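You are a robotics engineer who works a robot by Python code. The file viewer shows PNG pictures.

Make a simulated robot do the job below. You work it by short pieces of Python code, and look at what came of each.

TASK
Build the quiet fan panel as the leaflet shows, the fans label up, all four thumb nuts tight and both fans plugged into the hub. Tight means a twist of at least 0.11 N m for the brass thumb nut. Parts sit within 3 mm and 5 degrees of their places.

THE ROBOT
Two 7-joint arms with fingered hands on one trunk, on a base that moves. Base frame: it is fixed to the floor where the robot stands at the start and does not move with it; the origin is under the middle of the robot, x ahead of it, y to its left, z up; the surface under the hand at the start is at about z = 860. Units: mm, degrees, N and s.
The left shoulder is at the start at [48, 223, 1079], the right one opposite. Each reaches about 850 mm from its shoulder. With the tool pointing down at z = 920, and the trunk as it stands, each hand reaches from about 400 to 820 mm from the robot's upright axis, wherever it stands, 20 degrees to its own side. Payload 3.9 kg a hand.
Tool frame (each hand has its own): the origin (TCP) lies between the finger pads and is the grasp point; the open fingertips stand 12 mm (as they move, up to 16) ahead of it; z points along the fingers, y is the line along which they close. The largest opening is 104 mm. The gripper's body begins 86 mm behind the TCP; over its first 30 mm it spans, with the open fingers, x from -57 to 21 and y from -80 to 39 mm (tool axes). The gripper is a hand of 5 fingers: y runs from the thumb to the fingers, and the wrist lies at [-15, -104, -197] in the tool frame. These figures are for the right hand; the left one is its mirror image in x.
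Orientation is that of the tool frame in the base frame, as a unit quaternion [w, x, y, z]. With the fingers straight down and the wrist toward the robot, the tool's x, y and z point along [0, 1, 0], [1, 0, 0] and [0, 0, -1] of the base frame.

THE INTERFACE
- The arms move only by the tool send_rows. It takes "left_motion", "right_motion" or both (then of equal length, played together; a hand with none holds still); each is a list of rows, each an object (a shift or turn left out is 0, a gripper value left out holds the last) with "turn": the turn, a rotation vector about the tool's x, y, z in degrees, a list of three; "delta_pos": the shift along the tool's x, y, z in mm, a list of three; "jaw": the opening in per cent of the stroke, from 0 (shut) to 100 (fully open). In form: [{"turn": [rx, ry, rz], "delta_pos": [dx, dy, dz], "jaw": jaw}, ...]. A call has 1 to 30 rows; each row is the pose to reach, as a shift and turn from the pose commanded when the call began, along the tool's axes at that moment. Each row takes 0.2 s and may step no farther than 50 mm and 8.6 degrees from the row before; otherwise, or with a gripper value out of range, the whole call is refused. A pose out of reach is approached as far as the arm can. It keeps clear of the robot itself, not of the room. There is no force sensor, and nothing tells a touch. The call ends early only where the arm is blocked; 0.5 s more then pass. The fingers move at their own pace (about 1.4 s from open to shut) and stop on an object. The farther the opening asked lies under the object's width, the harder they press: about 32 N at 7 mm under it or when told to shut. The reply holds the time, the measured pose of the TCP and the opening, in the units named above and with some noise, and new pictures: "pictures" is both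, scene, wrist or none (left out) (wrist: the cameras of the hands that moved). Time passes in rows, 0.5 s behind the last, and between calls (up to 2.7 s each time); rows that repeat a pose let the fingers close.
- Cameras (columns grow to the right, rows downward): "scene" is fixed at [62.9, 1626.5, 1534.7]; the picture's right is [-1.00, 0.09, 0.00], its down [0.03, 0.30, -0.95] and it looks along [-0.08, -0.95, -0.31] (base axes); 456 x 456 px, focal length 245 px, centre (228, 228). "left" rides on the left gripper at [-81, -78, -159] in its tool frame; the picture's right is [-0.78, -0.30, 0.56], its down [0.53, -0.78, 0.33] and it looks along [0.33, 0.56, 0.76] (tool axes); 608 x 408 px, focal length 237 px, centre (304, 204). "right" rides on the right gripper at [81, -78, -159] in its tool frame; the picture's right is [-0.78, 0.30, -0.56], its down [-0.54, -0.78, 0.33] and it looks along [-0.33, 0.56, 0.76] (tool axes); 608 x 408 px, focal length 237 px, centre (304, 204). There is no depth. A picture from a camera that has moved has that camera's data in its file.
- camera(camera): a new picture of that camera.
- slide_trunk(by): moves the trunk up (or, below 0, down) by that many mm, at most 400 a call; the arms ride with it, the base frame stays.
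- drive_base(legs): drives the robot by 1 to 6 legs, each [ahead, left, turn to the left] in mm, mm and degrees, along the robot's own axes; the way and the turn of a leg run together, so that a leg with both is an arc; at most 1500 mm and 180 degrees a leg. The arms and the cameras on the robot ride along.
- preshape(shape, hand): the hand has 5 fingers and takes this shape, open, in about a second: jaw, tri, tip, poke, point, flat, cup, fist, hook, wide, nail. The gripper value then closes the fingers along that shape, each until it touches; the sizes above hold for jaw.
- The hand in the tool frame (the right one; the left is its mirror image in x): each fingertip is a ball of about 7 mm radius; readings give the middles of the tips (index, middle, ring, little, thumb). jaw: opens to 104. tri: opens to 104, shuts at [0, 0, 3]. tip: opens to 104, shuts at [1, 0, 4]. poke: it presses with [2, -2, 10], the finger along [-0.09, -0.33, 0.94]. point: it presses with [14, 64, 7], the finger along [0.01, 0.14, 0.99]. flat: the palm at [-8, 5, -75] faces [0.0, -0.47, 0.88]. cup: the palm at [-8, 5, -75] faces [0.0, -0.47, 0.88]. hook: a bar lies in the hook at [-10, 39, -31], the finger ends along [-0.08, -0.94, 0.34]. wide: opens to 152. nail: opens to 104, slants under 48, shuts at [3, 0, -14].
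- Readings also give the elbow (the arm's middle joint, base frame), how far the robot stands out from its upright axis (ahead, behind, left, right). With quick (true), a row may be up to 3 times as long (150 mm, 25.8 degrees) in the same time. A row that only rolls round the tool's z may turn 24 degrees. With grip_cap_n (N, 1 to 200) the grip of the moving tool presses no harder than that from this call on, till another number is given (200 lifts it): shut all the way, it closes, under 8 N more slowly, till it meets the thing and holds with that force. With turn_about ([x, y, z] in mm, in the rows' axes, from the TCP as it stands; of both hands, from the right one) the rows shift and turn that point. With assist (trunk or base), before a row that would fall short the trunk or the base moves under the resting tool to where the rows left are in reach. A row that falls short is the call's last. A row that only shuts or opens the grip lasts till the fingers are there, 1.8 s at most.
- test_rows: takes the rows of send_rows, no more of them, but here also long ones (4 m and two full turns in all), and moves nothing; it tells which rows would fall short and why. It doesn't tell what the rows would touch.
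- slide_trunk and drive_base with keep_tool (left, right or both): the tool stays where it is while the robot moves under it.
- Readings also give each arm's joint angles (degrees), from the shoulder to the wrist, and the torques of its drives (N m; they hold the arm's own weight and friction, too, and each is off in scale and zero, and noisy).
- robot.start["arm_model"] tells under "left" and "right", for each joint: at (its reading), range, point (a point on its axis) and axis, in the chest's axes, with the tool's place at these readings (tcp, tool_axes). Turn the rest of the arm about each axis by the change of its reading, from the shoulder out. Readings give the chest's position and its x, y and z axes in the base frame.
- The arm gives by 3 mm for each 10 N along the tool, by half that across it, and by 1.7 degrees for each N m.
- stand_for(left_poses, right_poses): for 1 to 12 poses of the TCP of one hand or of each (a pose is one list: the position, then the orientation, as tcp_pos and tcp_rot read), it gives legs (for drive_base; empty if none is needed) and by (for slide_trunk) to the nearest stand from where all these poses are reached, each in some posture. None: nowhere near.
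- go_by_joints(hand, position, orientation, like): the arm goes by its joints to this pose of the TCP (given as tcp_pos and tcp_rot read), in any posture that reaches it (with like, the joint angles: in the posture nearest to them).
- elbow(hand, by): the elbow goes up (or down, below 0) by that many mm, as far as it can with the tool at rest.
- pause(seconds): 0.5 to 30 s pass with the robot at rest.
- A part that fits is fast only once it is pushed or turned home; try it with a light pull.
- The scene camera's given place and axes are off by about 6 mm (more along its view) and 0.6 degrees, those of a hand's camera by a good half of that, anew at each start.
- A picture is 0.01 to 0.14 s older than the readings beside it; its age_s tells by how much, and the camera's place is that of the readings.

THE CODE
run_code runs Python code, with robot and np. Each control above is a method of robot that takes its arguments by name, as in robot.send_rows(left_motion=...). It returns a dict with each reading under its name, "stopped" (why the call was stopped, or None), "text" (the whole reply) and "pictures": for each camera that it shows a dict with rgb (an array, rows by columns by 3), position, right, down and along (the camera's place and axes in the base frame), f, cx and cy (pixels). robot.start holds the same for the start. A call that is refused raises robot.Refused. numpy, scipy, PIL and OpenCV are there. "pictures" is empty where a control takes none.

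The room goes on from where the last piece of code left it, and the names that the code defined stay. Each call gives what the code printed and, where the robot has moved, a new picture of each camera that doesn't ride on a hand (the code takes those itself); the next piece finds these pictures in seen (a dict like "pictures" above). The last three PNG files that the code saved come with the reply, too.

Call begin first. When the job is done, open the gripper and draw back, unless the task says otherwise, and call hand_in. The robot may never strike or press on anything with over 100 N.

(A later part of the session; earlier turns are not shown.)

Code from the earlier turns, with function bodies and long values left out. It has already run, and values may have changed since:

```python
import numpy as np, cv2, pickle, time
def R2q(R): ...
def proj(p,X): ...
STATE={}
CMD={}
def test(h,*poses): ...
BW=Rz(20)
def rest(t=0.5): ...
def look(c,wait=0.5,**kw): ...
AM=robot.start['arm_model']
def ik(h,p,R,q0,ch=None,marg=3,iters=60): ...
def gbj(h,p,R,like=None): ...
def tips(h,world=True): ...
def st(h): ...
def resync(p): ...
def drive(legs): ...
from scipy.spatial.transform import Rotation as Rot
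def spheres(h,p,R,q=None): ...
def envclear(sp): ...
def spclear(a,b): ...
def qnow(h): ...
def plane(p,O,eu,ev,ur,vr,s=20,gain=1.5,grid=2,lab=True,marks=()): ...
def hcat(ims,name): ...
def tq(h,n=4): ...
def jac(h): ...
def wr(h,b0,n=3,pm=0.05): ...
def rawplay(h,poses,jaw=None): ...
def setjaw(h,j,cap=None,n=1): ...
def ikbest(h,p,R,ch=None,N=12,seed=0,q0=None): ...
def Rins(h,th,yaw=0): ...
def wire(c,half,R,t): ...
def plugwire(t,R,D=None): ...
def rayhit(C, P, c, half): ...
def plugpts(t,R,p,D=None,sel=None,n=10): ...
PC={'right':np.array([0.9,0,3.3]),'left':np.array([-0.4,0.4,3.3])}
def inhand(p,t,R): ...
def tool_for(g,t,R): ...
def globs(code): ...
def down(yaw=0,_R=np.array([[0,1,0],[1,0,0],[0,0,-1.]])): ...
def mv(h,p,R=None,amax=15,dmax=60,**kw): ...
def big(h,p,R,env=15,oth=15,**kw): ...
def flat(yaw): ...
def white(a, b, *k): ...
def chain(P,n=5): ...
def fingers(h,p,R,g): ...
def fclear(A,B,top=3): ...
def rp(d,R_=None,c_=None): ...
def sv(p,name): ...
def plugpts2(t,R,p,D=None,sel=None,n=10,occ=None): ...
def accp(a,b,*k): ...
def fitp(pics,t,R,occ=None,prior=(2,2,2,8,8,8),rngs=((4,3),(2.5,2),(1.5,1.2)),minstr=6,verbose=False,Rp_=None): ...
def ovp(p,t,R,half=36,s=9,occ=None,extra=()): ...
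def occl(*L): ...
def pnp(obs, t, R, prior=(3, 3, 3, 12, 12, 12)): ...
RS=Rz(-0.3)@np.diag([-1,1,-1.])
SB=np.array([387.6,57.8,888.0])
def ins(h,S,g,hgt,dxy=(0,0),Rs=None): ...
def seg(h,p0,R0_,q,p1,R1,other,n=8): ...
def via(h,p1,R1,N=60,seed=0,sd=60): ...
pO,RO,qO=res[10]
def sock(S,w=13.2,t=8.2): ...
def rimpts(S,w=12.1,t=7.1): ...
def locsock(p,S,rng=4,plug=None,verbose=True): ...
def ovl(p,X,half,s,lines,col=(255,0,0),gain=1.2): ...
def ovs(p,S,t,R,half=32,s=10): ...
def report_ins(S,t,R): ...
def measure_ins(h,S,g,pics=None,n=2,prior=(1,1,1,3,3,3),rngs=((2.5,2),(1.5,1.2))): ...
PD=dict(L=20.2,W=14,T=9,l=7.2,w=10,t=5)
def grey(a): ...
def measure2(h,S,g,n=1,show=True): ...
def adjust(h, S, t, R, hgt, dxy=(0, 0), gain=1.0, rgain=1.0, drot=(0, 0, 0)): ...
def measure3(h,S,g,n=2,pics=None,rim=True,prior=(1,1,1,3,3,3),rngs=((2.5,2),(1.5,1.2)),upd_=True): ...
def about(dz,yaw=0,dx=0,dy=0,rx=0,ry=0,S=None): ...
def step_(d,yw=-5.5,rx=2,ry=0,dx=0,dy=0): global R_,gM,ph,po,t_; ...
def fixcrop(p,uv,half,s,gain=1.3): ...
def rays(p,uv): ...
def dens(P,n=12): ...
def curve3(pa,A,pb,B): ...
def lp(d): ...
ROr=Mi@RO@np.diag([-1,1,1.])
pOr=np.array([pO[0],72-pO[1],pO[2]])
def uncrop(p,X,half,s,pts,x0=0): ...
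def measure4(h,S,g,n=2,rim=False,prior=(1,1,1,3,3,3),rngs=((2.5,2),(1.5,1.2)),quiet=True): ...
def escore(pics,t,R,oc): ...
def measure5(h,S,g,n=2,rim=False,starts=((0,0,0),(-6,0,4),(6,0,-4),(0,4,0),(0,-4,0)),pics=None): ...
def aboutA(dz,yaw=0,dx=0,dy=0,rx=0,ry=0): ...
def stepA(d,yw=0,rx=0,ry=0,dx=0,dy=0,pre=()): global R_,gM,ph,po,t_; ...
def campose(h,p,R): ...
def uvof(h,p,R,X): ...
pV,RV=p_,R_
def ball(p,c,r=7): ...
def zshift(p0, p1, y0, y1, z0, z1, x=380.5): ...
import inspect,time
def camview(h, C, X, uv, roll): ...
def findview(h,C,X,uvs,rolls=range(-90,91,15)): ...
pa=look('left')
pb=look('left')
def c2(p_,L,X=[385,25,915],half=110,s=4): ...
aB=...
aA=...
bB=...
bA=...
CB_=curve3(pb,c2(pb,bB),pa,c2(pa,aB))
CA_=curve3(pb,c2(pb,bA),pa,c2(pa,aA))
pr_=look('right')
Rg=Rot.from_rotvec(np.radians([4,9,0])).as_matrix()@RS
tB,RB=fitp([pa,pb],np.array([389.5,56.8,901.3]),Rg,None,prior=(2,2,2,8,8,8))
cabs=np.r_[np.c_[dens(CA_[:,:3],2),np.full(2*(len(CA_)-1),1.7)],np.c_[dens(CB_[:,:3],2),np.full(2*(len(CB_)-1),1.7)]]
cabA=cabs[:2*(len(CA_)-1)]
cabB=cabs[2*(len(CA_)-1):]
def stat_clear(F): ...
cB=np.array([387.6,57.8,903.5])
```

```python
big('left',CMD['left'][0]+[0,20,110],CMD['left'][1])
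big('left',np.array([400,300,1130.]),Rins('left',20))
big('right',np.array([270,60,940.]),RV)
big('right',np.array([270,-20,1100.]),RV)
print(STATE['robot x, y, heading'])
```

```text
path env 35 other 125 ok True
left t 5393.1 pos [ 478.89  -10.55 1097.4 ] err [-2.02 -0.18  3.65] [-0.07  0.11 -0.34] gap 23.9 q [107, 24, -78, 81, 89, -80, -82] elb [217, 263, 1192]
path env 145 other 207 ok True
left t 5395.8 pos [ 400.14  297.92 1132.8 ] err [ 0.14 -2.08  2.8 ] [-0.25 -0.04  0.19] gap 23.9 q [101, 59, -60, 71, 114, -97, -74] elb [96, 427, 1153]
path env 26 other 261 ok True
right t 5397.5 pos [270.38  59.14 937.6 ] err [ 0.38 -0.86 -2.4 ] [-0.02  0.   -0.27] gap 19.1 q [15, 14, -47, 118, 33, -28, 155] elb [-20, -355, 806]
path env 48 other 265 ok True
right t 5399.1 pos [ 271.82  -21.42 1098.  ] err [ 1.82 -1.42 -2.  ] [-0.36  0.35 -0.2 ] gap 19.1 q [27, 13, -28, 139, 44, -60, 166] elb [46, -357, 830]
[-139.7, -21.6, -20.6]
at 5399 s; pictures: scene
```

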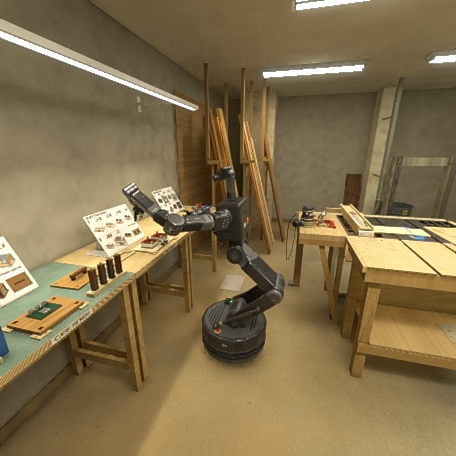

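```python
RR=Rins('right',-22)
gbj('right',np.array([390,-90,1130.]),Rins('right',0),like=[97,55,-62,86,77,-84,18])
print(BW@np.r_[STATE['robot x, y, heading'][:2],0])
Mm=np.diag([1,-1,1.]); Mx=np.diag([-1,1,1.])
pVl=np.array([290,100-138.,901]); RVl=Mm@RV@Mx
print(campose('left',pVl,RVl)[0],uvof('left',pVl,RVl,[[387.6,57.8,888],[387.6,57.8,915],[387.6,14,900]]))
pWk=cB-RR@PC['right']
def pose7(p,R): return (BW.T@p).tolist()+R2q(BW.T@R)
r=robot.stand_for(left_poses=[pose7(pVl,RVl)],right_poses=[pose7(pWk,RR),pose7(pWk-RR[:,2]*100,RR)]); print(r['text'][:600])
print(spclear(spheres('right',pWk,RR),spheres('left',pVl,RVl)))
```

```text
None
right t 5404.1 pos [ 388.81  -89.94 1129.7 ] err [-1.19  0.06 -0.3 ] [ 0.11  0.02 -0.28] gap 19.1 q [100, 17, -55, 69, 103, -94, -32] elb [225, -376, 1158]
[-123.89  -68.08    0.  ]
[279.12 156.26 892.67] [[443.2   83.67]
 [486.52 120.67]
 [415.48 140.38]]
legs: [[150.0, 75.0, 0.0]]
by: 0.0
89.91466660490738
at 5404 s; pictures: scene
```

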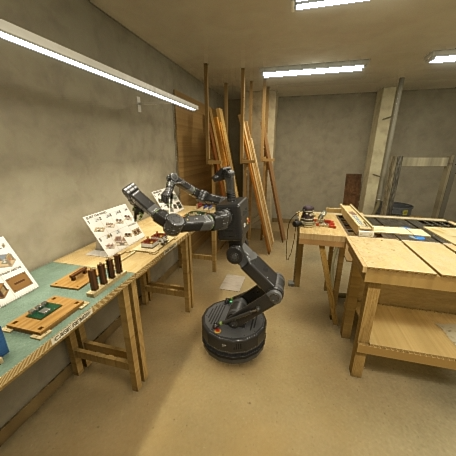

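```python
print([ (k,STATE[k]) for k in STATE if 'stand' in k or 'ahead' in k])
for dx in (0,60,120):
  for dy in (60,120,180,240):
    d=np.array([dx,dy,0.])
    a=ikbest('right',pWk-d,RR,N=8); b=ikbest('right',pWk-RR[:,2]*100-d,RR,N=8)
    # left: any posture
    rg=np.array(AM['left']['range']); best=None; g=np.random.default_rng(0)
    for k in range(10):
        s=np.array([19,3,-53,101,28,-20,155.])*np.array([1,1,1,1,1,1,1])+g.normal(0,25,7) if k else np.array([19,3,-53,101,28,-20,155.])
        if k>=5: s=np.array([30,30,-50,100,120,-30,-150.])+g.normal(0,25,7)
        q,ok=ik('left',pVl-d,RVl,s,marg=5)
        if ok:
            m=np.minimum(q-rg[:,0],rg[:,1]-q).min()
            if best is None or m>best[0]: best=(m,q)
    print(dx,dy,'R',None if a is None else (round(a[2]),a[1].round(0)),None if b is None else round(b[2]),'L',None if best is None else (round(best[0]),best[1].round(0)))
print(AM['left']['range'])
```

```text
[('stands out', [578.0, 398.0, 570.0, 382.0])]
0 60 R (26, array([ 84.,   3., -71.,  47., 110., -84., -42.])) 11 L (26, array([ 17.,  35., -48., 118.,  61., -12., 140.]))
0 120 R (28, array([ 82.,  12., -68.,  55., 109., -87., -42.])) 23 L (30, array([ 14.,  20., -44., 114.,  51., -21., 140.]))
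0 180 R (27, array([ 83.,  20., -72.,  59., 115., -88., -46.])) 21 L (32, array([  34.,   21.,  -71.,  108.,  -17.,  -17., -140.]))
0 240 R (28, array([ 88.,  28., -83.,  60., 125., -87., -53.])) 18 L (35, array([  37.,   12.,  -74.,  101.,  -23.,  -20., -134.]))
60 60 R (35, array([ 80.,  12., -72.,  71., 109., -78., -29.])) 27 L (18, array([  5.,  35., -44., 126.,  50., -14., 143.]))
60 120 R (33, array([ 78.,  20., -68.,  76., 109., -82., -31.])) 25 L (22, array([  4.,  21., -45., 122.,  39., -21., 145.]))
60 180 R (28, array([ 75.,  27., -64.,  80., 109., -87., -34.])) 28 L (27, array([  30.,   23.,  -75.,  117.,  -29.,  -23., -134.]))
60 240 R (28, array([ 77.,  36., -68.,  81., 115., -87., -40.])) 26 L (35, array([  35.,   13.,  -81.,  109.,  -33.,  -28., -129.]))
120 60 R (41, array([ 78.,  18., -73.,  88., 106., -73., -18.])) 33 L (11, array([ -4.,  37., -47., 133.,  30., -11., 156.]))
120 120 R (37, array([ 75.,  26., -69.,  93., 107., -78., -21.])) 29 L (15, array([ -6.,  22., -47., 129.,  29., -20., 146.]))
120 180 R (33, array([ 71.,  34., -63.,  96., 108., -82., -25.])) 27 L (21, array([ -5.,  10., -51., 123.,  21., -23., 147.]))
120 240 R (27, array([ 67.,  41., -58.,  98., 110., -88., -30.])) 30 L (29, array([  32.,   13.,  -88.,  115.,  -41.,  -36., -125.]))
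[[-66.0, 170.0], [-23.0, 147.0], [-147.0, 147.0], [2.0, 144.0], [-164.0, 164.0], [-115.0, 115.0], [-172.0, 172.0]]
at 5404 s; pictures: none, as the robot has not moved
```

```python
drive([[30,190,0]])
print(BW@np.r_[STATE['robot x, y, heading'][:2],0],CMD)
```

```text
None [-42.0, 144.4, -20.5]
pic 1891 loc 38 / 45 med 0.1 corr [-0.28  0.27 -0.41 -0.04  0.    0.05]
pic 1892 not located 0
left t 5406.8 pos [ 434.13  490.46 1131.6 ] err [-0.62  0.81 -0.87] [-0.08 -0.   -0.04] gap 23.9 q [105, 60, -65, 71, 116, -96, -75] elb [124, 617, 1161]
right t 5406.8 pos [ 423.3   100.65 1129.7 ] err [ 0.15 -0.31  0.27] [ 0.02 -0.04  0.05] gap 19.1 q [99, 17, -55, 69, 103, -94, -32] elb [259, -186, 1155]
[-88.85 121.33   0.  ] {'left': (array([ 434.75,  489.65, 1132.47]), array([[ 0.94, -0.  ,  0.34],
       [-0.  , -1.  , -0.  ],
       [ 0.34,  0.  , -0.94]])), 'right': (array([ 423.15,  100.96, 1129.43]), array([[-1.,  0., -0.],
       [ 0.,  1.,  0.],
       [ 0.,  0., -1.]]))}
at 5407 s; pictures: scene
```

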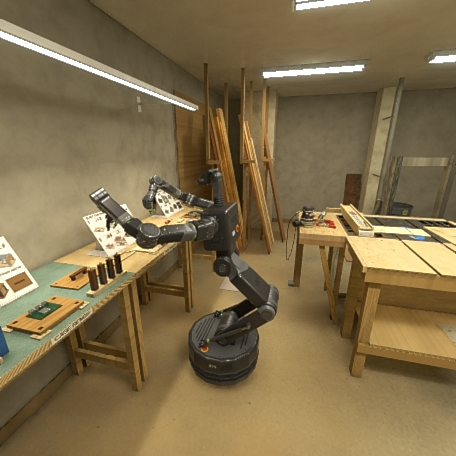

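```python
big('right',np.array([450,30,1110.]),RR)
def simpath(h,way,n=10):
    p0,Ra=CMD[h]; q=qnow(h); o='left' if h=='right' else 'right'; other=spheres(o,*CMD[o],qnow(o)); rg=np.array(AM[h]['range'])
    for p1,R1 in way:
        sl=Rot.from_matrix(Ra.T@R1).as_rotvec(); out=[]
        for t in np.linspace(0,1,n+1):
            p_=p0*(1-t)+np.array(p1)*t; R_=Ra@Rot.from_rotvec(sl*t).as_matrix(); q,ok=ik(h,p_,R_,q); sp=spheres(h,p_,R_,q)
            out.append((envclear(sp),spclear(sp,other),ok,np.minimum(q-rg[:,0],rg[:,1]-q).min()))
        out=np.array(out); print('env %.0f oth %.0f ok %s marg %.0f'%(out[:,0].min(),out[:,1].min(),out[:,2].all(),out[:,3].min()),q.round(0)); p0,Ra=np.array(p1),R1
way=[(np.array([290,200,1100.]),RVl),(np.array([270,60,950.]),RVl),(pVl,RVl)]
simpath('left',way)
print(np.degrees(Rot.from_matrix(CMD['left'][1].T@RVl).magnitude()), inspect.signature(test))
```

```text
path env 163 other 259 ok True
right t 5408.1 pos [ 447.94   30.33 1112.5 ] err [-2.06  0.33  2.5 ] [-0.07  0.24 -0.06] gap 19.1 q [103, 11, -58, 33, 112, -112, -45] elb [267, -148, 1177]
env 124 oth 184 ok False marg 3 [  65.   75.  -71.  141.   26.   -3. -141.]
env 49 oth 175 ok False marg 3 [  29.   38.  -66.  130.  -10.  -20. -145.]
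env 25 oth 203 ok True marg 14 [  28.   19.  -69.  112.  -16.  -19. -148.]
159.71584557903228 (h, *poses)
at 5408 s; pictures: scene
```

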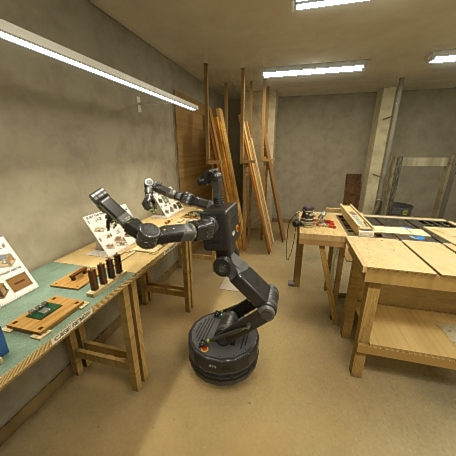

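```python
big('right',np.array([450,-130,1120.]),RR)
for w1 in ([330,60,1130.],[300,0,1100.],[350,100,1180.]):
    print(w1); simpath('left',[(np.array(w1),RVl),(np.array([275,-30,960.]),RVl),(pVl,RVl)])
    print(test('left',(np.array(w1),RVl),(np.array([275,-30,960.]),RVl),(pVl,RVl)))
```

```text
path env 163 other 335 ok False
!! right None err [-1.89 28.01 -3.8 ] [-0.1  -0.13  0.08]
time_s: 5410.7
left_tcp_pos: [575.7, 312.2, 1131.6]
left_tcp_rot: [0.032, 0.969, -0.172, 0.172]
left_finger_gap: 23.9
left_shape: tip
left_fingertips: [[0.5, 20.0, 5.2], [8.9, -3.4, -47.5], [25.4, -6.4, -54.7], [37.5, -7.5, -62.5], [-0.1, -22.0, 2.7]]
left_joint angles: [105.3, 60.2, -65.2, 70.6, 11
Traceback (most recent call last):
  File "code359", line 1, in <module>
    big('right',np.array([450,-130,1120.]),RR)
    ~~~^^^^^^^^^^^^^^^^^^^^^^^^^^^^^^^^^^^^^^^
  File "code240", line 9, in big
    return move(h,p,R,**kw)
  File "code48", line 12, in play
    print('!!',h,r['stopped'],'err',e,a); print(r['text'][:300]); sync(h); raise RuntimeError('move fell short')
                                                                           ^^^^^^^^^^^^^^^^^^^^^^^^^^^^^^^^^^^^^
RuntimeError: move fell short
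at 5411 s; pictures: scene
```

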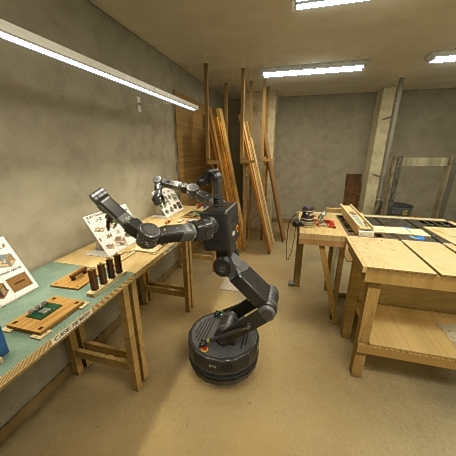

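```python
st('right'); 
big('right',np.array([430,-110,1120.]),Rins('right',10))
for w1 in ([330,60,1130.],[300,0,1100.],[350,100,1180.]):
    print(w1); simpath('left',[(np.array(w1),RVl),(np.array([275,-30,960.]),RVl),(pVl,RVl)])
    print(test('left',(np.array(w1),RVl),(np.array([275,-30,960.]),RVl),(pVl,RVl)))
```

```text
right t 5410.7 pos [ 448.11 -101.99 1116.2 ] err [0. 0. 0.] [0. 0. 0.] gap 19.1 q [117, 19, -120, 24, 160, -115, -68] elb [239, -197, 1232]
path env 170 other 437 ok False
right t 5413.0 pos [ 430.84 -110.4  1121.6 ] err [ 0.84 -0.4   1.6 ] [ 0.27  0.03 -0.32] gap 19.1 q [128, 48, -107, 77, 138, -78, -66] elb [141, -332, 1244]
[330, 60, 1130.0]
env 121 oth 122 ok False marg 3 [  89.   43.  -88.  134.    4.  -32. -110.]
env 47 oth 122 ok True marg 10 [  57.   24.  -93.  123.  -31.  -39. -110.]
env 25 oth 197 ok True marg 21 [  48.   23.  -91.  112.  -43.  -30. -105.]
every row is in reach
left fingertips at the last pose, as now bent (base frame): [[264.0, -149.0, 887.0], [249.0, -95.0, 875.0], [232.0, -89.0, 871.0], [220.0, -84.0, 866.0], [254.0, -125.0, 920.0]]
[300, 0, 1100.0]
env 111 oth 117 ok False marg 3 [  95.   28. -101.  133.  -11.  -46.  -93.]
env 47 oth 117 ok True marg 11 [  72.   21. -109.  123.  -38.  -48.  -91.]
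env 25 oth 197 ok True marg 21 [  65.   20. -109.  112.  -49.  -42.  -84.]
left hand would fall short: row 1 (row 1: joint 4 at its end (1 is at the shoulder); short by 205.0 mm and 64.0 degrees; another posture of the arm reaches the last pose; with assist the robot looks for a place from which the rows are in reach)
left fingertips at the last pose, as now bent (base frame): [[264.0, -149.0, 887.0], [249.0, -95.0, 875.0], [232.0, -89.0, 871.0], [220.0, -84.0, 866.0], [254.0, -125.0, 920.0]]
[350, 100, 1180.0]
env 129 oth 141 ok True marg 5 [  90.   50.  -77.  132.   30.  -25. -129.]
env 47 oth 129 ok True marg 10 [  44.   24.  -81.  123.  -22.  -33. -129.]
env 25 oth 197 ok True marg 21 [  36.   22.  -78.  112.  -31.  -22. -126.]
every row is in reach
left fingertips at the last pose, as now bent (base frame): [[264.0, -149.0, 887.0], [249.0, -95.0, 875.0], [232.0, -89.0, 871.0], [220.0, -84.0, 866.0], [254.0, -125.0, 920.0]]
at 5413 s; pictures: scene
```

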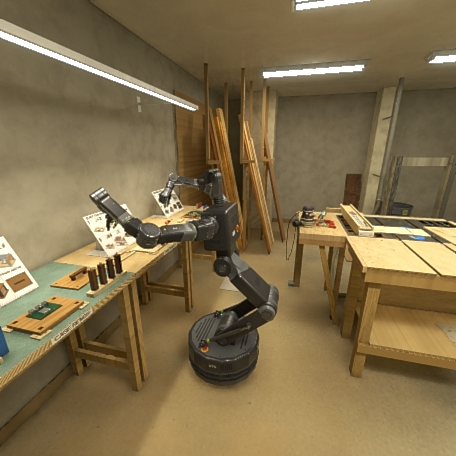

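```python
big('left',np.array([350,100,1180.]),RVl)
big('left',np.array([275,-30,960.]),RVl)
big('left',pVl,RVl)
pl=look('left'); sv(pl,'c.png')
plane(pl,[387.5,36,0],[0,-1,0],[0,0,1],(-50,42),(868,945),s=10,grid=0,gain=1.7).save('a.png')
```

```text
path env 129 other 141 ok True
left t 5418.6 pos [ 349.97  100.99 1179.3 ] err [-0.03  0.99 -0.7 ] [ 0.24 -0.02  0.28] gap 23.9 q [89, 50, -76, 133, 32, -26, -131] elb [172, 584, 1102]
path env 47 other 129 ok True
left t 5420.8 pos [274.42 -30.91 959.6 ] err [-0.58 -0.91 -0.4 ] [ 0.24 -0.02  0.28] gap 23.9 q [43, 24, -80, 123, -21, -33, -130] elb [141, 457, 882]
path env 25 other 197 ok True
left t 5421.7 pos [288.64 -38.4  901.3 ] err [-1.36 -0.4   0.3 ] [0.23 0.03 0.18] gap 23.9 q [36, 22, -77, 113, -30, -23, -127] elb [111, 447, 860]
pic 1893 not located 3
at 5422 s; pictures: scene, c.png, a.png
```

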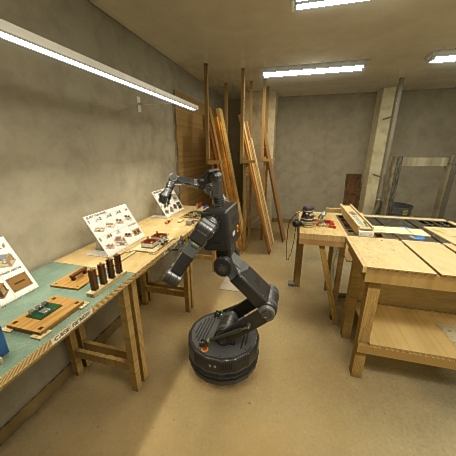

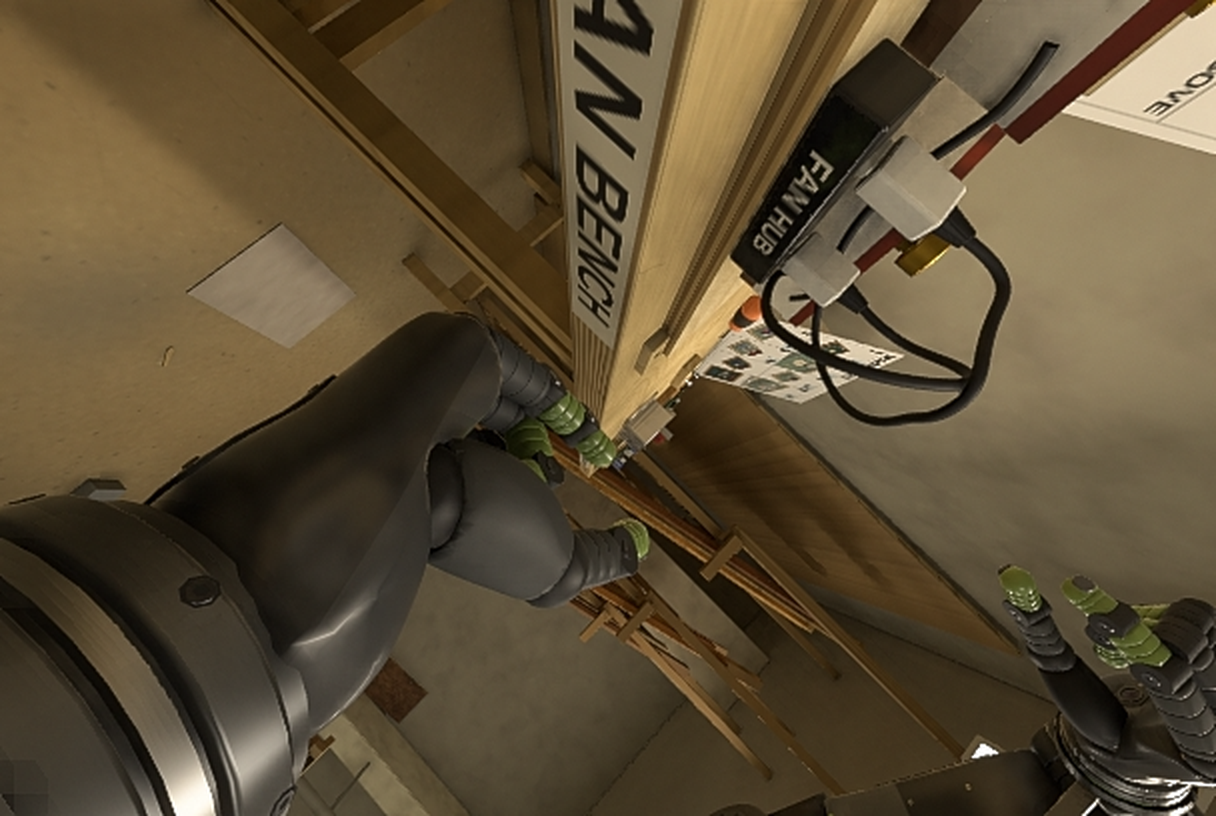

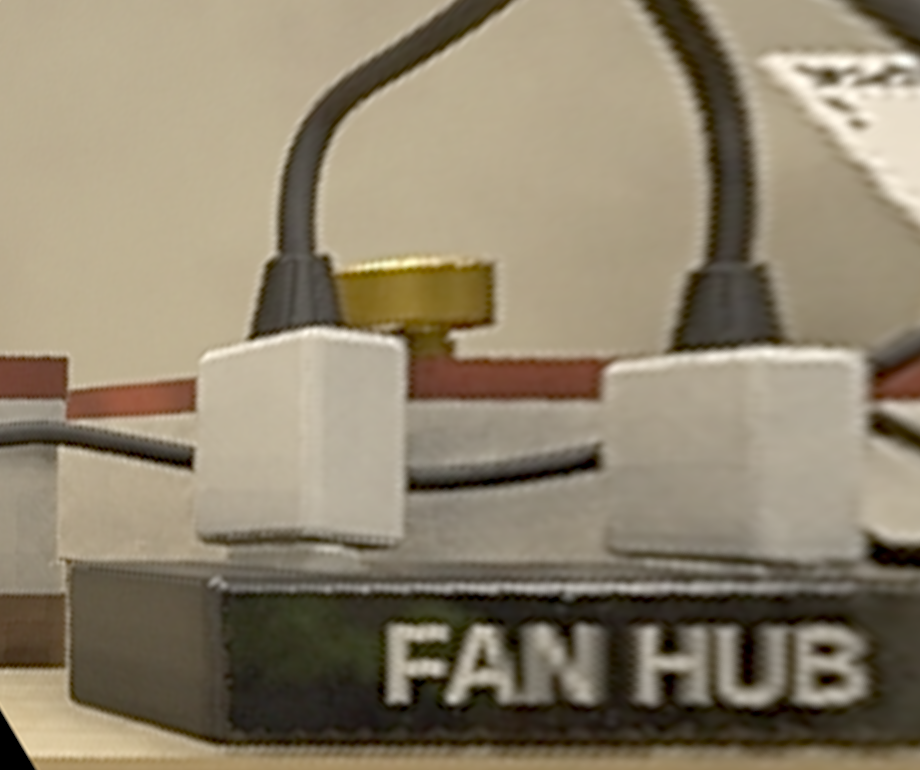

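```python
dRB=RB@RS.T
cT=tB-4.5*RB[:,2]
for th in (-16,-20,-24):
    Rf=Rins('right',th); Ri=dRB@Rf
    for nm,R_,c_ in (('tilt',Ri,cT),('final',Rf,cB)):
        res=[]
        for d in (0,10,20,30,40,55,70):
            p_=c_-R_@(PC['right']+[0,0,d]); F=fingers('right',p_,R_,19)
            res.append((fclear(F,{'A':cabA},1)[0][0],fclear(F,{'B':cabB},1)[0][0],min(stat_clear(F).values())))
        print(th,nm,np.array(res).T.round(0).tolist())
Rf=Rins('right',-20); Ri=dRB@Rf
p100=cT-Ri@(PC['right']+[0,0,100])
simpath('right',[(np.array([430,40,1060.]),Rins('right',-5)),(p100,Ri),(cT-Ri@PC['right'],Ri)])
print(test('right',(np.array([430,40,1060.]),Rins('right',-5)),(p100,Ri),(cT-Ri@PC['right'],Ri)))
```

```text
-16 tilt [[4.0, 6.0, 8.0, 11.0, 14.0, 21.0, 32.0], [8.0, 7.0, 8.0, 10.0, 14.0, 25.0, 38.0], [2.0, 5.0, 8.0, 12.0, 16.0, 24.0, 36.0]]
-16 final [[1.0, 3.0, 5.0, 8.0, 11.0, 18.0, 29.0], [4.0, 2.0, 1.0, 1.0, 6.0, 18.0, 31.0], [6.0, 10.0, 15.0, 20.0, 25.0, 33.0, 44.0]]
-20 tilt [[7.0, 9.0, 10.0, 13.0, 16.0, 24.0, 35.0], [7.0, 8.0, 8.0, 10.0, 15.0, 26.0, 39.0], [1.0, 4.0, 6.0, 10.0, 14.0, 22.0, 34.0]]
-20 final [[3.0, 5.0, 7.0, 10.0, 14.0, 20.0, 31.0], [4.0, 3.0, 2.0, 2.0, 7.0, 19.0, 32.0], [6.0, 10.0, 15.0, 19.0, 23.0, 31.0, 42.0]]
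-24 tilt [[8.0, 11.0, 13.0, 16.0, 19.0, 26.0, 38.0], [6.0, 8.0, 9.0, 12.0, 16.0, 28.0, 40.0], [-1.0, 2.0, 4.0, 8.0, 12.0, 20.0, 32.0]]
-24 final [[5.0, 7.0, 9.0, 13.0, 16.0, 23.0, 34.0], [4.0, 3.0, 2.0, 3.0, 8.0, 20.0, 34.0], [6.0, 10.0, 13.0, 17.0, 21.0, 29.0, 39.0]]
env 113 oth 185 ok True marg 20 [ 119.   28. -108.   71.  144.  -72.  -54.]
env 50 oth 154 ok True marg 8 [ 104.   19. -106.   46.  156.  -90.  -60.]
env -20 oth 92 ok True marg 8 [  98.   26. -108.   65.  153.  -74.  -61.]
every row is in reach
right fingertips at the last pose, as now bent (base frame): [[394.0, -64.0, 908.0], [413.0, -100.0, 947.0], [430.0, -110.0, 946.0], [441.0, -115.0, 948.0], [382.0, -99.0, 904.0]]
at 5422 s; pictures: scene
```

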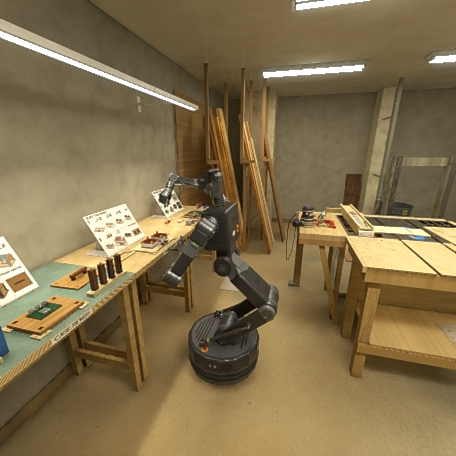

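```python
gbj('right',np.array([430,20,1100.]),Rins('right',0),like=[88,15,-62,62,105,-90,-38])
Rf=Rins('right',-16); Ri=dRB@Rins('right',-14)
setjaw('right',18)
p70=cT-Ri@(PC['right']+[0,0,70])
big('right',p70,Ri)
pr=look('right'); sv(pr,'c.png'); print(tips('right',False))
pl=look('left'); sv(pl,'a.png')
```

```text
None
right t 5425.0 pos [ 430.52   19.42 1099.2 ] err [ 0.52 -0.58 -0.8 ] [ 0.05  0.36 -0.04] gap 19.1 q [96, 27, -55, 73, 106, -96, -38] elb [244, -239, 1136]
path env 27 other 129 ok True
right t 5426.7 pos [416.63  47.35 973.1 ] err [ 0.07  1.05 -0.78] [0.22 0.13 0.11] gap 15.8 q [80, 23, -55, 64, 112, -95, -42] elb [246, -217, 1049]
pic 1894 loc 20 / 22 med 0.16 corr [-0.19 -0.   -0.09  0.02  0.02  0.  ]
[[  0.2  16.1   4.6]
 [ -7.4  -3.  -46.5]
 [-24.9  -7.7 -55.2]
 [-36.4  -8.7 -62.1]
 [ -0.5 -17.8   3.2]]
pic 1895 not located 3
at 5428 s; pictures: scene, c.png, a.png
```

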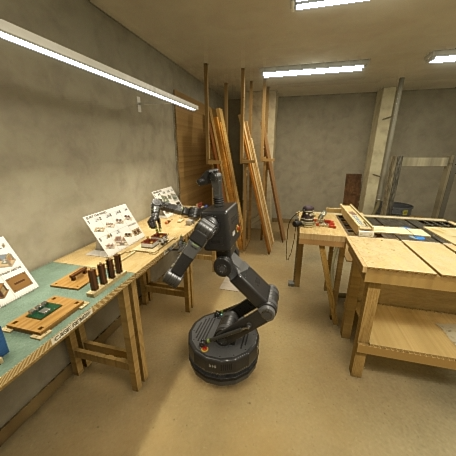

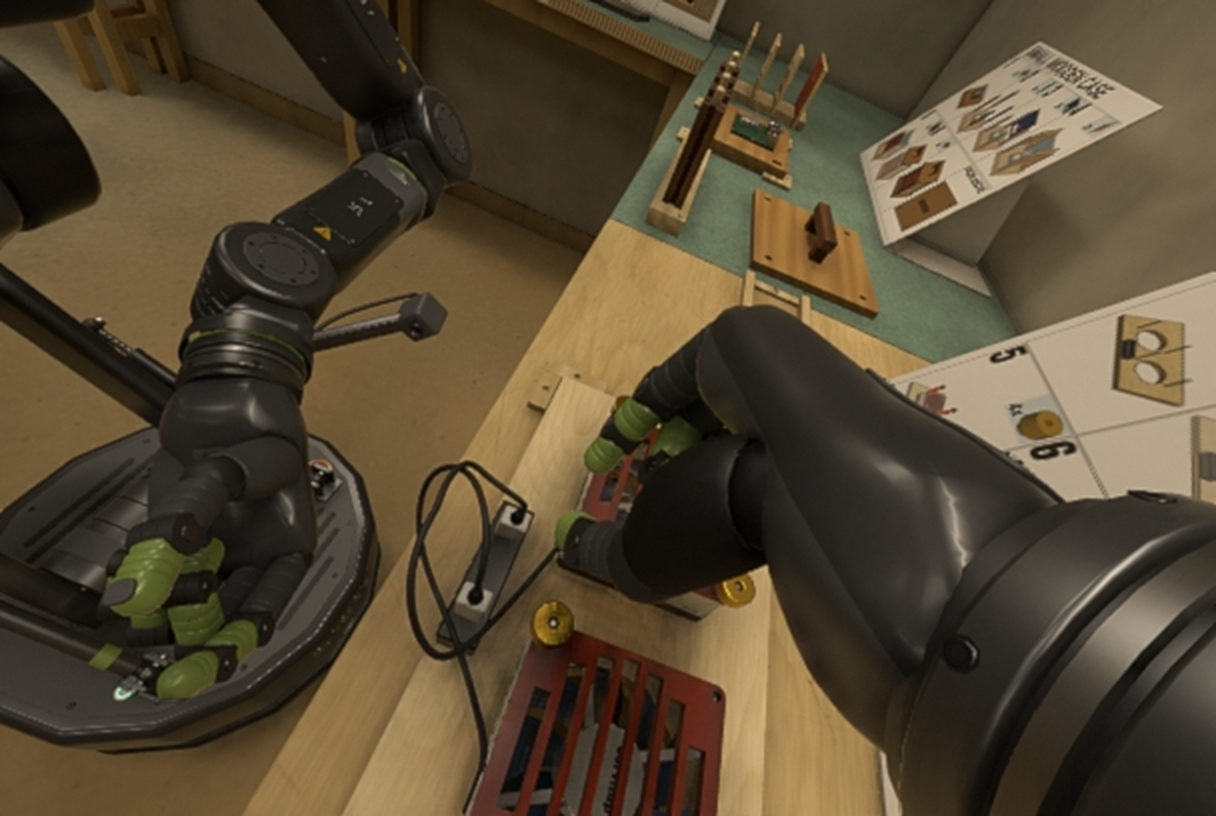

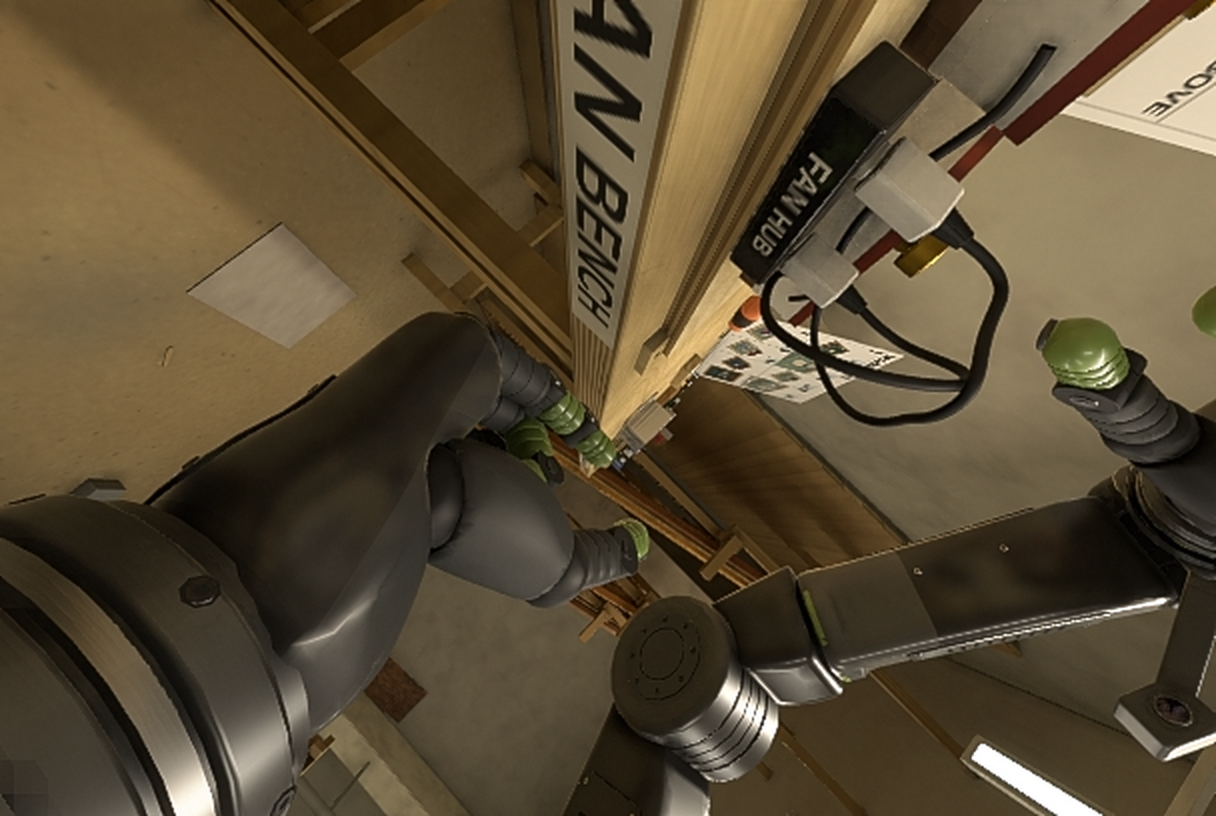

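```python
resync(pr)
def pp(d,R_,c_): return c_-R_@(PC['right']+[0,0,d])
mv('right',pp(22,Ri,cT),Ri,step=5)
def both(tag=None):
    pr=look('right'); pl=look('left',0)
    A=plane(pl,[387.5,36,0],[0,-1,0],[0,0,1],(-60,35),(868,960),s=8,grid=0,gain=1.7)
    B=ovl(pr,[388,55,903],46,8,plugwire(tB,RB),gain=1.5)
    hcat([A,B],'a.png'); return pr,pl
pr,pl=both(); print(pr['pt']-CMD['right'][0]); print(tips('right',True)[[0,4]])
```

```text
right t 5430.1 pos [399.02  51.58 927.8 ] err [-0.89 -0.83 -1.48] [-0.06  0.34  0.04] gap 15.8 q [74, 25, -55, 70, 110, -91, -42] elb [231, -228, 1022]
pic 1896 loc 12 / 14 med 0.18 corr [ 0.12 -0.28 -0.19  0.02  0.   -0.02]
pic 1897 not located 3
[ 0.14 -0.58 -0.66]
[[397.01  68.07 925.91]
 [398.39  34.35 922.32]]
at 5431 s; pictures: scene, a.png
```

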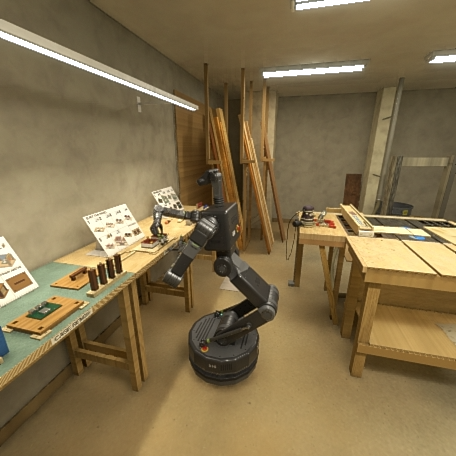

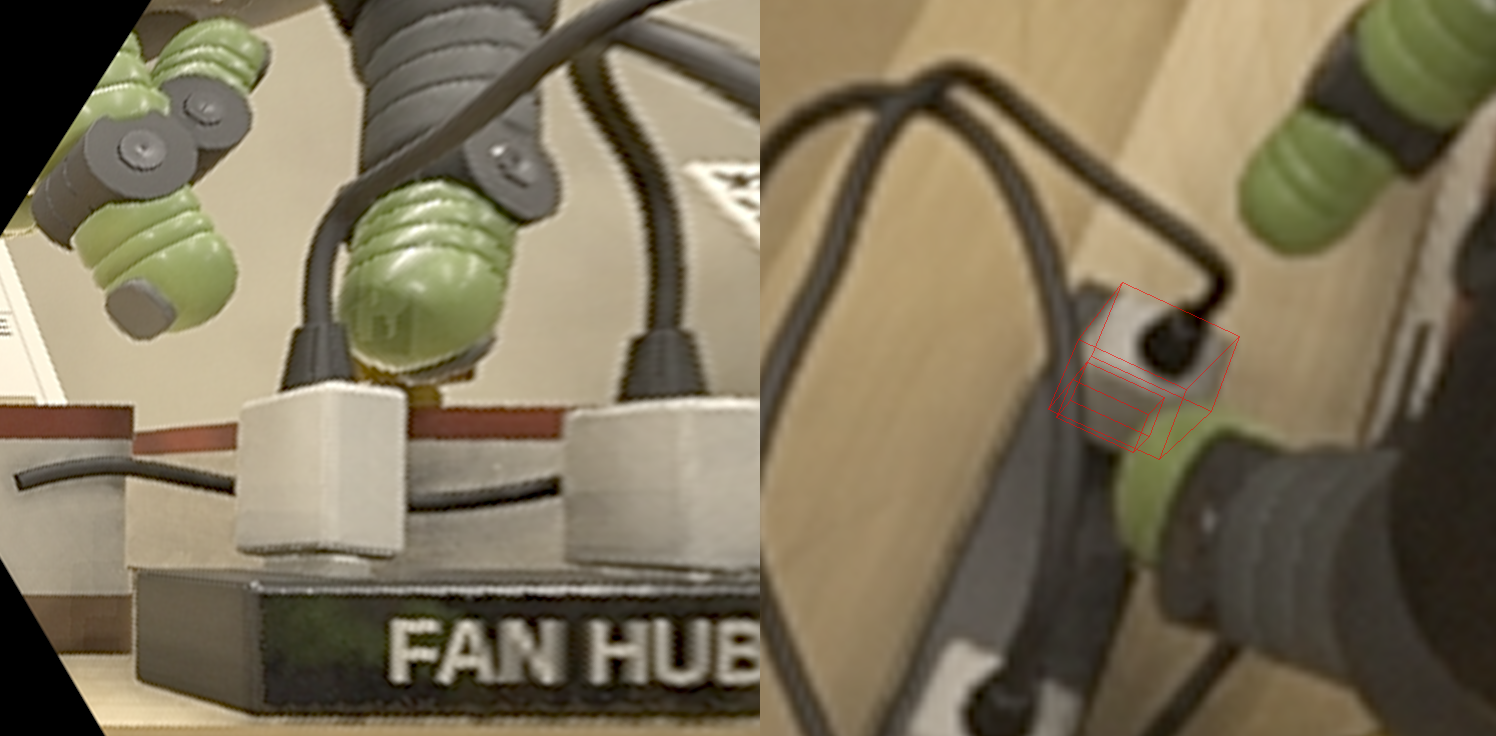

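```python
resync(pr)
mv('right',pp(0,Ri,cT),Ri,step=3)
pr,pl=both(); print(pr['pt']-CMD['right'][0]); print(tips('right',True)[[0,4]],cT)
```

```text
right t 5432.6 pos [391.31  53.78 908.4 ] err [-0.98 -1.44 -0.43] [0.13 0.   0.12] gap 15.8 q [72, 26, -56, 73, 109, -89, -43] elb [225, -236, 1013]
pic 1898 loc 12 / 12 med 0.14 corr [ 0.21 -0.18 -0.39 -0.01  0.02 -0.03]
pic 1899 not located 0
[-0.45 -1.31  0.51]
[[389.47  70.33 906.76]
 [390.92  36.63 903.05]] [390.23  55.21 905.83]
at 5433 s; pictures: scene, a.png
```

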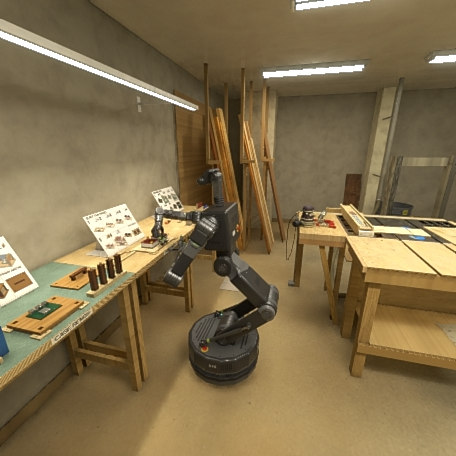

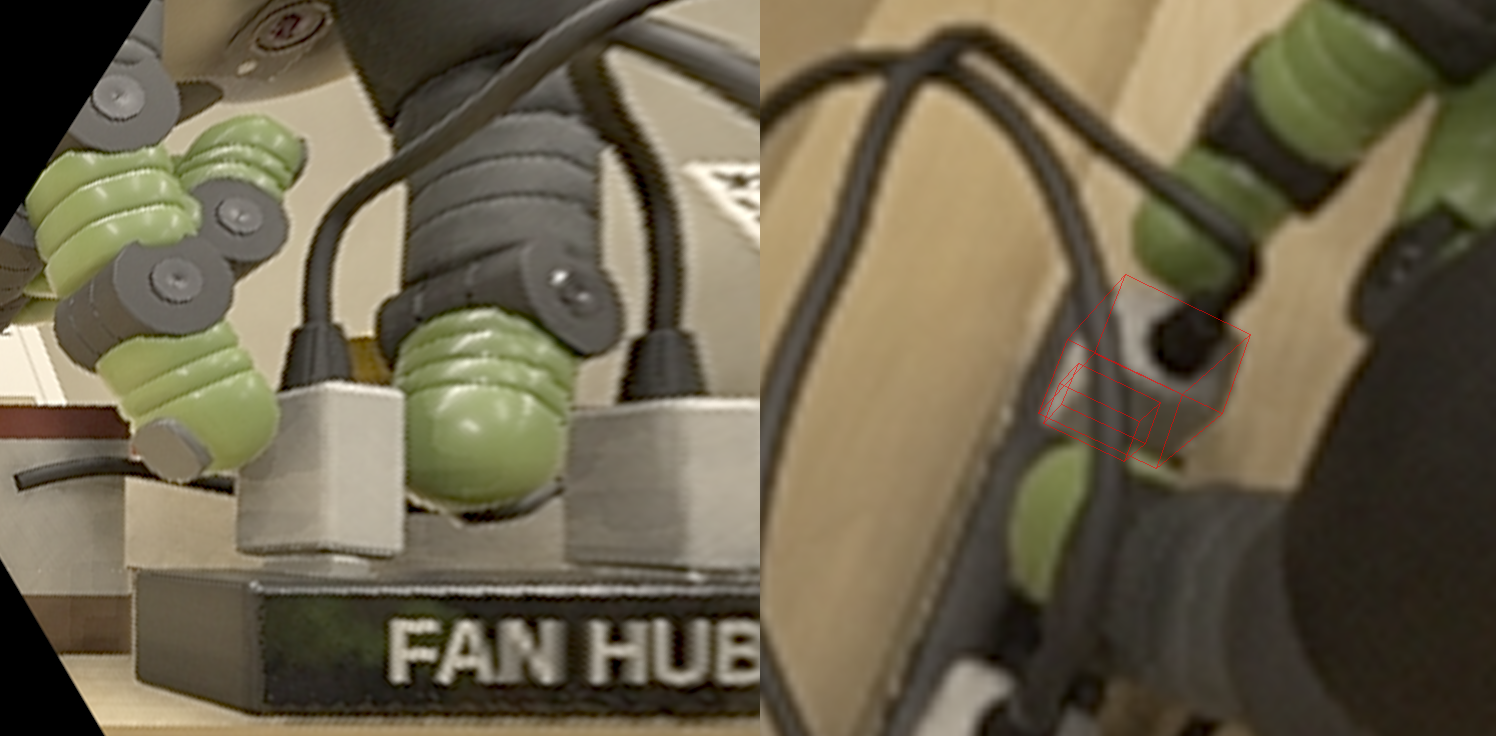

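```python
resync(pr)
mv('right',pp(0,Ri,cT)+[0,0.3,0],Ri,step=2)
pr=look('right'); print(pr['pt']-CMD['right'][0])
bR=tq('right',6).mean(0)
setjaw('right',0,cap=7,n=1); rest(1.0); st('right'); print(tips('right',False)[[0,4]], wr('right',bR))
pr,pl=both(); print(pr['pt']-CMD['right'][0])
```

```text
right t 5433.6 pos [392.31  56.27 909.8 ] err [0.03 0.76 0.97] [-0.31 -0.04 -0.38] gap 15.8 q [72, 26, -57, 73, 109, -88, -43] elb [226, -233, 1012]
pic 1900 loc 12 / 13 med 0.15 corr [-0.17  0.53 -0.37 -0.05 -0.    0.03]
[0.36 0.56 0.59]
right t 5439.5 pos [392.38  56.08 909.5 ] err [0.1  0.57 0.67] [-0.28 -0.15 -0.39] gap 2.1 q [72, 26, -57, 73, 109, -88, -43] elb [223, -233, 1011]
[[  1.3   9.2   5.2]
 [ -0.5 -10.9   2.6]] [ 0.28 -0.88  0.89  0.01  0.02  0.01]
pic 1901 loc 11 / 12 med 0.11 corr [-0.18  0.56 -0.37 -0.05 -0.01  0.03]
pic 1902 not located 0
[0.32 0.66 0.31]
at 5442 s; pictures: scene, a.png
```

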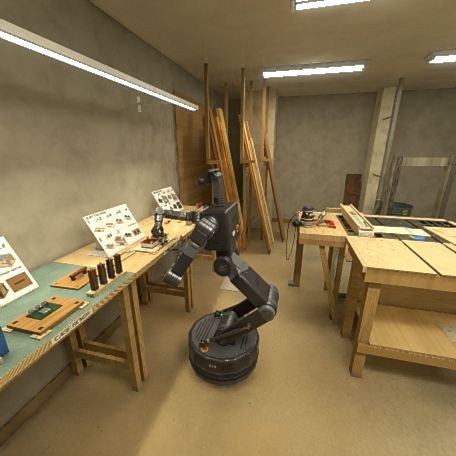

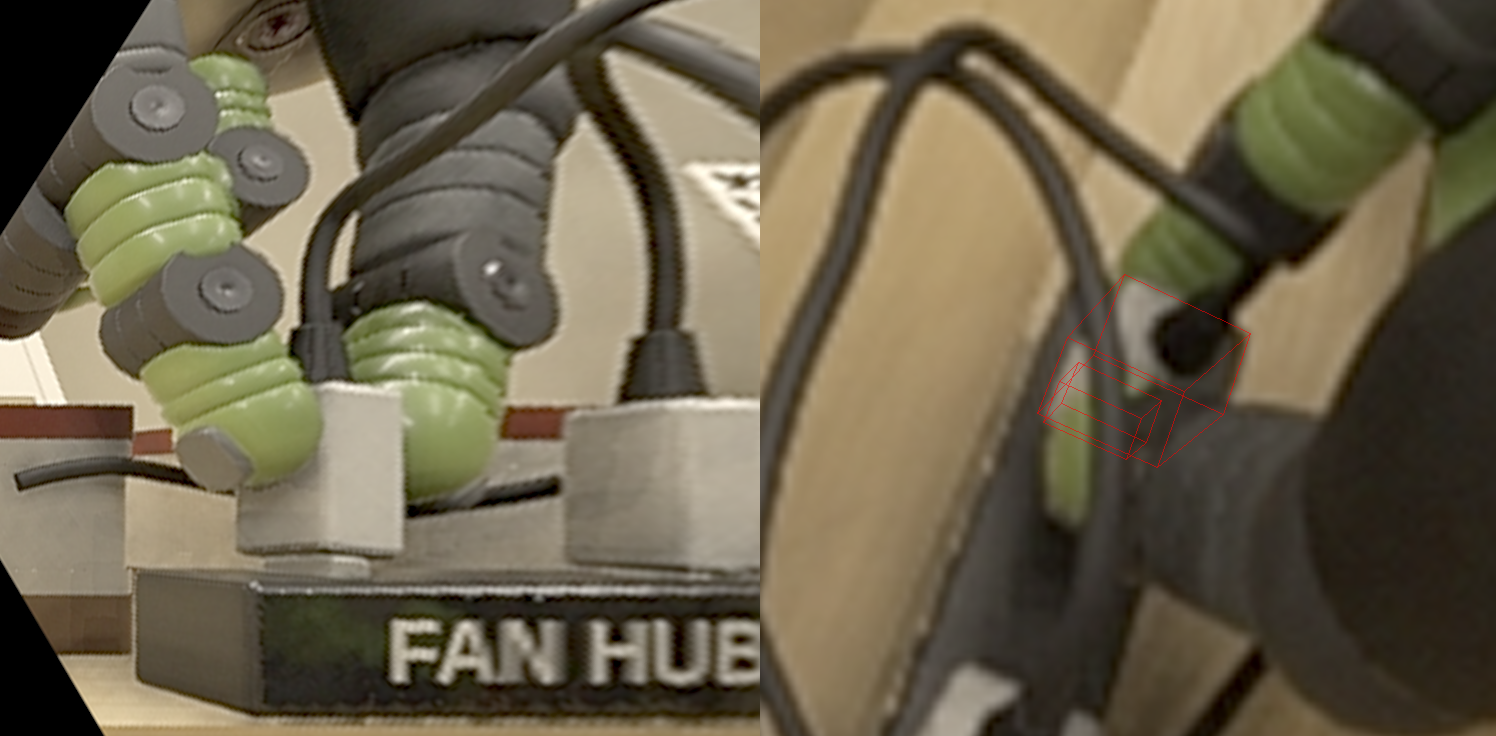

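```python
setjaw('right',0,cap=11,n=3); rest(0.5); print(tips('right',False)[[0,4]].ravel())
pr=look('right'); gB=inhand(pr,tB,RB); print(gB[0])
tipB=tB+RB[:,2]*(PD['L']/2+PD['l']); piv=tipB-RB[:,2]*2.0
pS,RSt=CMD['right']; rv=Rot.from_matrix(dRB.T).as_rotvec()
def sq(f):
    dR=Rot.from_rotvec(rv*f).as_matrix(); return piv+dR@(pS-piv)+f*np.array([-0.3,-0.3,0]),dR@RSt
for f0,f1 in ((0,0.5),(0.5,1.0)):
    rawplay('right',[sq(f) for f in np.linspace(f0,f1,6)[1:]]); rest(0.3); print(f1,wr('right',bR).round(2))
pr,pl=both(); print(pr['pt']-CMD['right'][0],pr['pt']); print(tips('right',True)[[0,4]])
```

```text
[  1.2   7.6   4.8  -0.5 -10.9   2.6]
pic 1903 loc 11 / 12 med 0.11 corr [-0.17  0.57 -0.39 -0.05 -0.01  0.03]
[ 0.02 -1.28  8.21]
Traceback (most recent call last):
  File "code367", line 8, in <module>
    rawplay('right',[sq(f) for f in np.linspace(f0,f1,6)[1:]]); rest(0.3); print(f1,wr('right',bR).round(2))
                                                                ~~~~^^^^^
  File "code9", line 4, in rest
    return upd(robot.pause(seconds=t))
               ~~~~~~~~~~~^^^^^^^^^^^
Refused: 0.3 is not a number from 0.5 to 30
at 5445 s; pictures: scene
```

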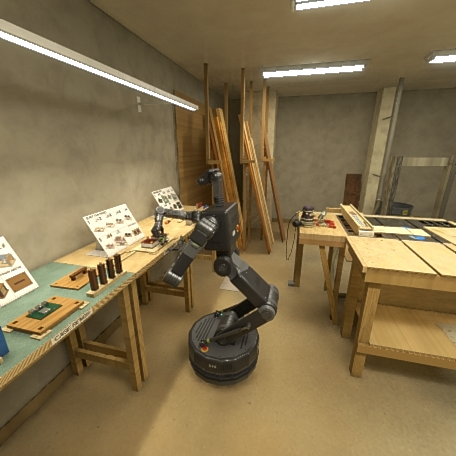

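```python
print(wr('right',bR).round(2))
rawplay('right',[sq(f) for f in np.linspace(0.5,1,6)[1:]]); print(wr('right',bR).round(2))
pr,pl=both(); print(pr['pt']-CMD['right'][0],pr['pt']); print(tips('right',True)[[0,4]])
t_,R_=pr['pt']+pr['Rt']@gB[0],pr['Rt']@gB[1]; report_ins(SB,t_,R_)
```

```text
[ 0.49  0.89 -0.67 -0.    0.01  0.01]
[ 0.86 -0.56 -0.61 -0.    0.02 -0.06]
pic 1904 loc 13 / 15 med 0.15 corr [-0.15 -0.29  0.04  0.   -0.03 -0.01]
pic 1905 not located 1
[-0.16  0.36  0.07] [389.33  58.67 909.35]
[[386.94  65.4  904.5 ]
 [389.02  46.9  906.28]]
tip-S [-0.2  -0.36 -3.92] rot [ 0.2 -0.2  0.2]
at 5449 s; pictures: scene, a.png
```

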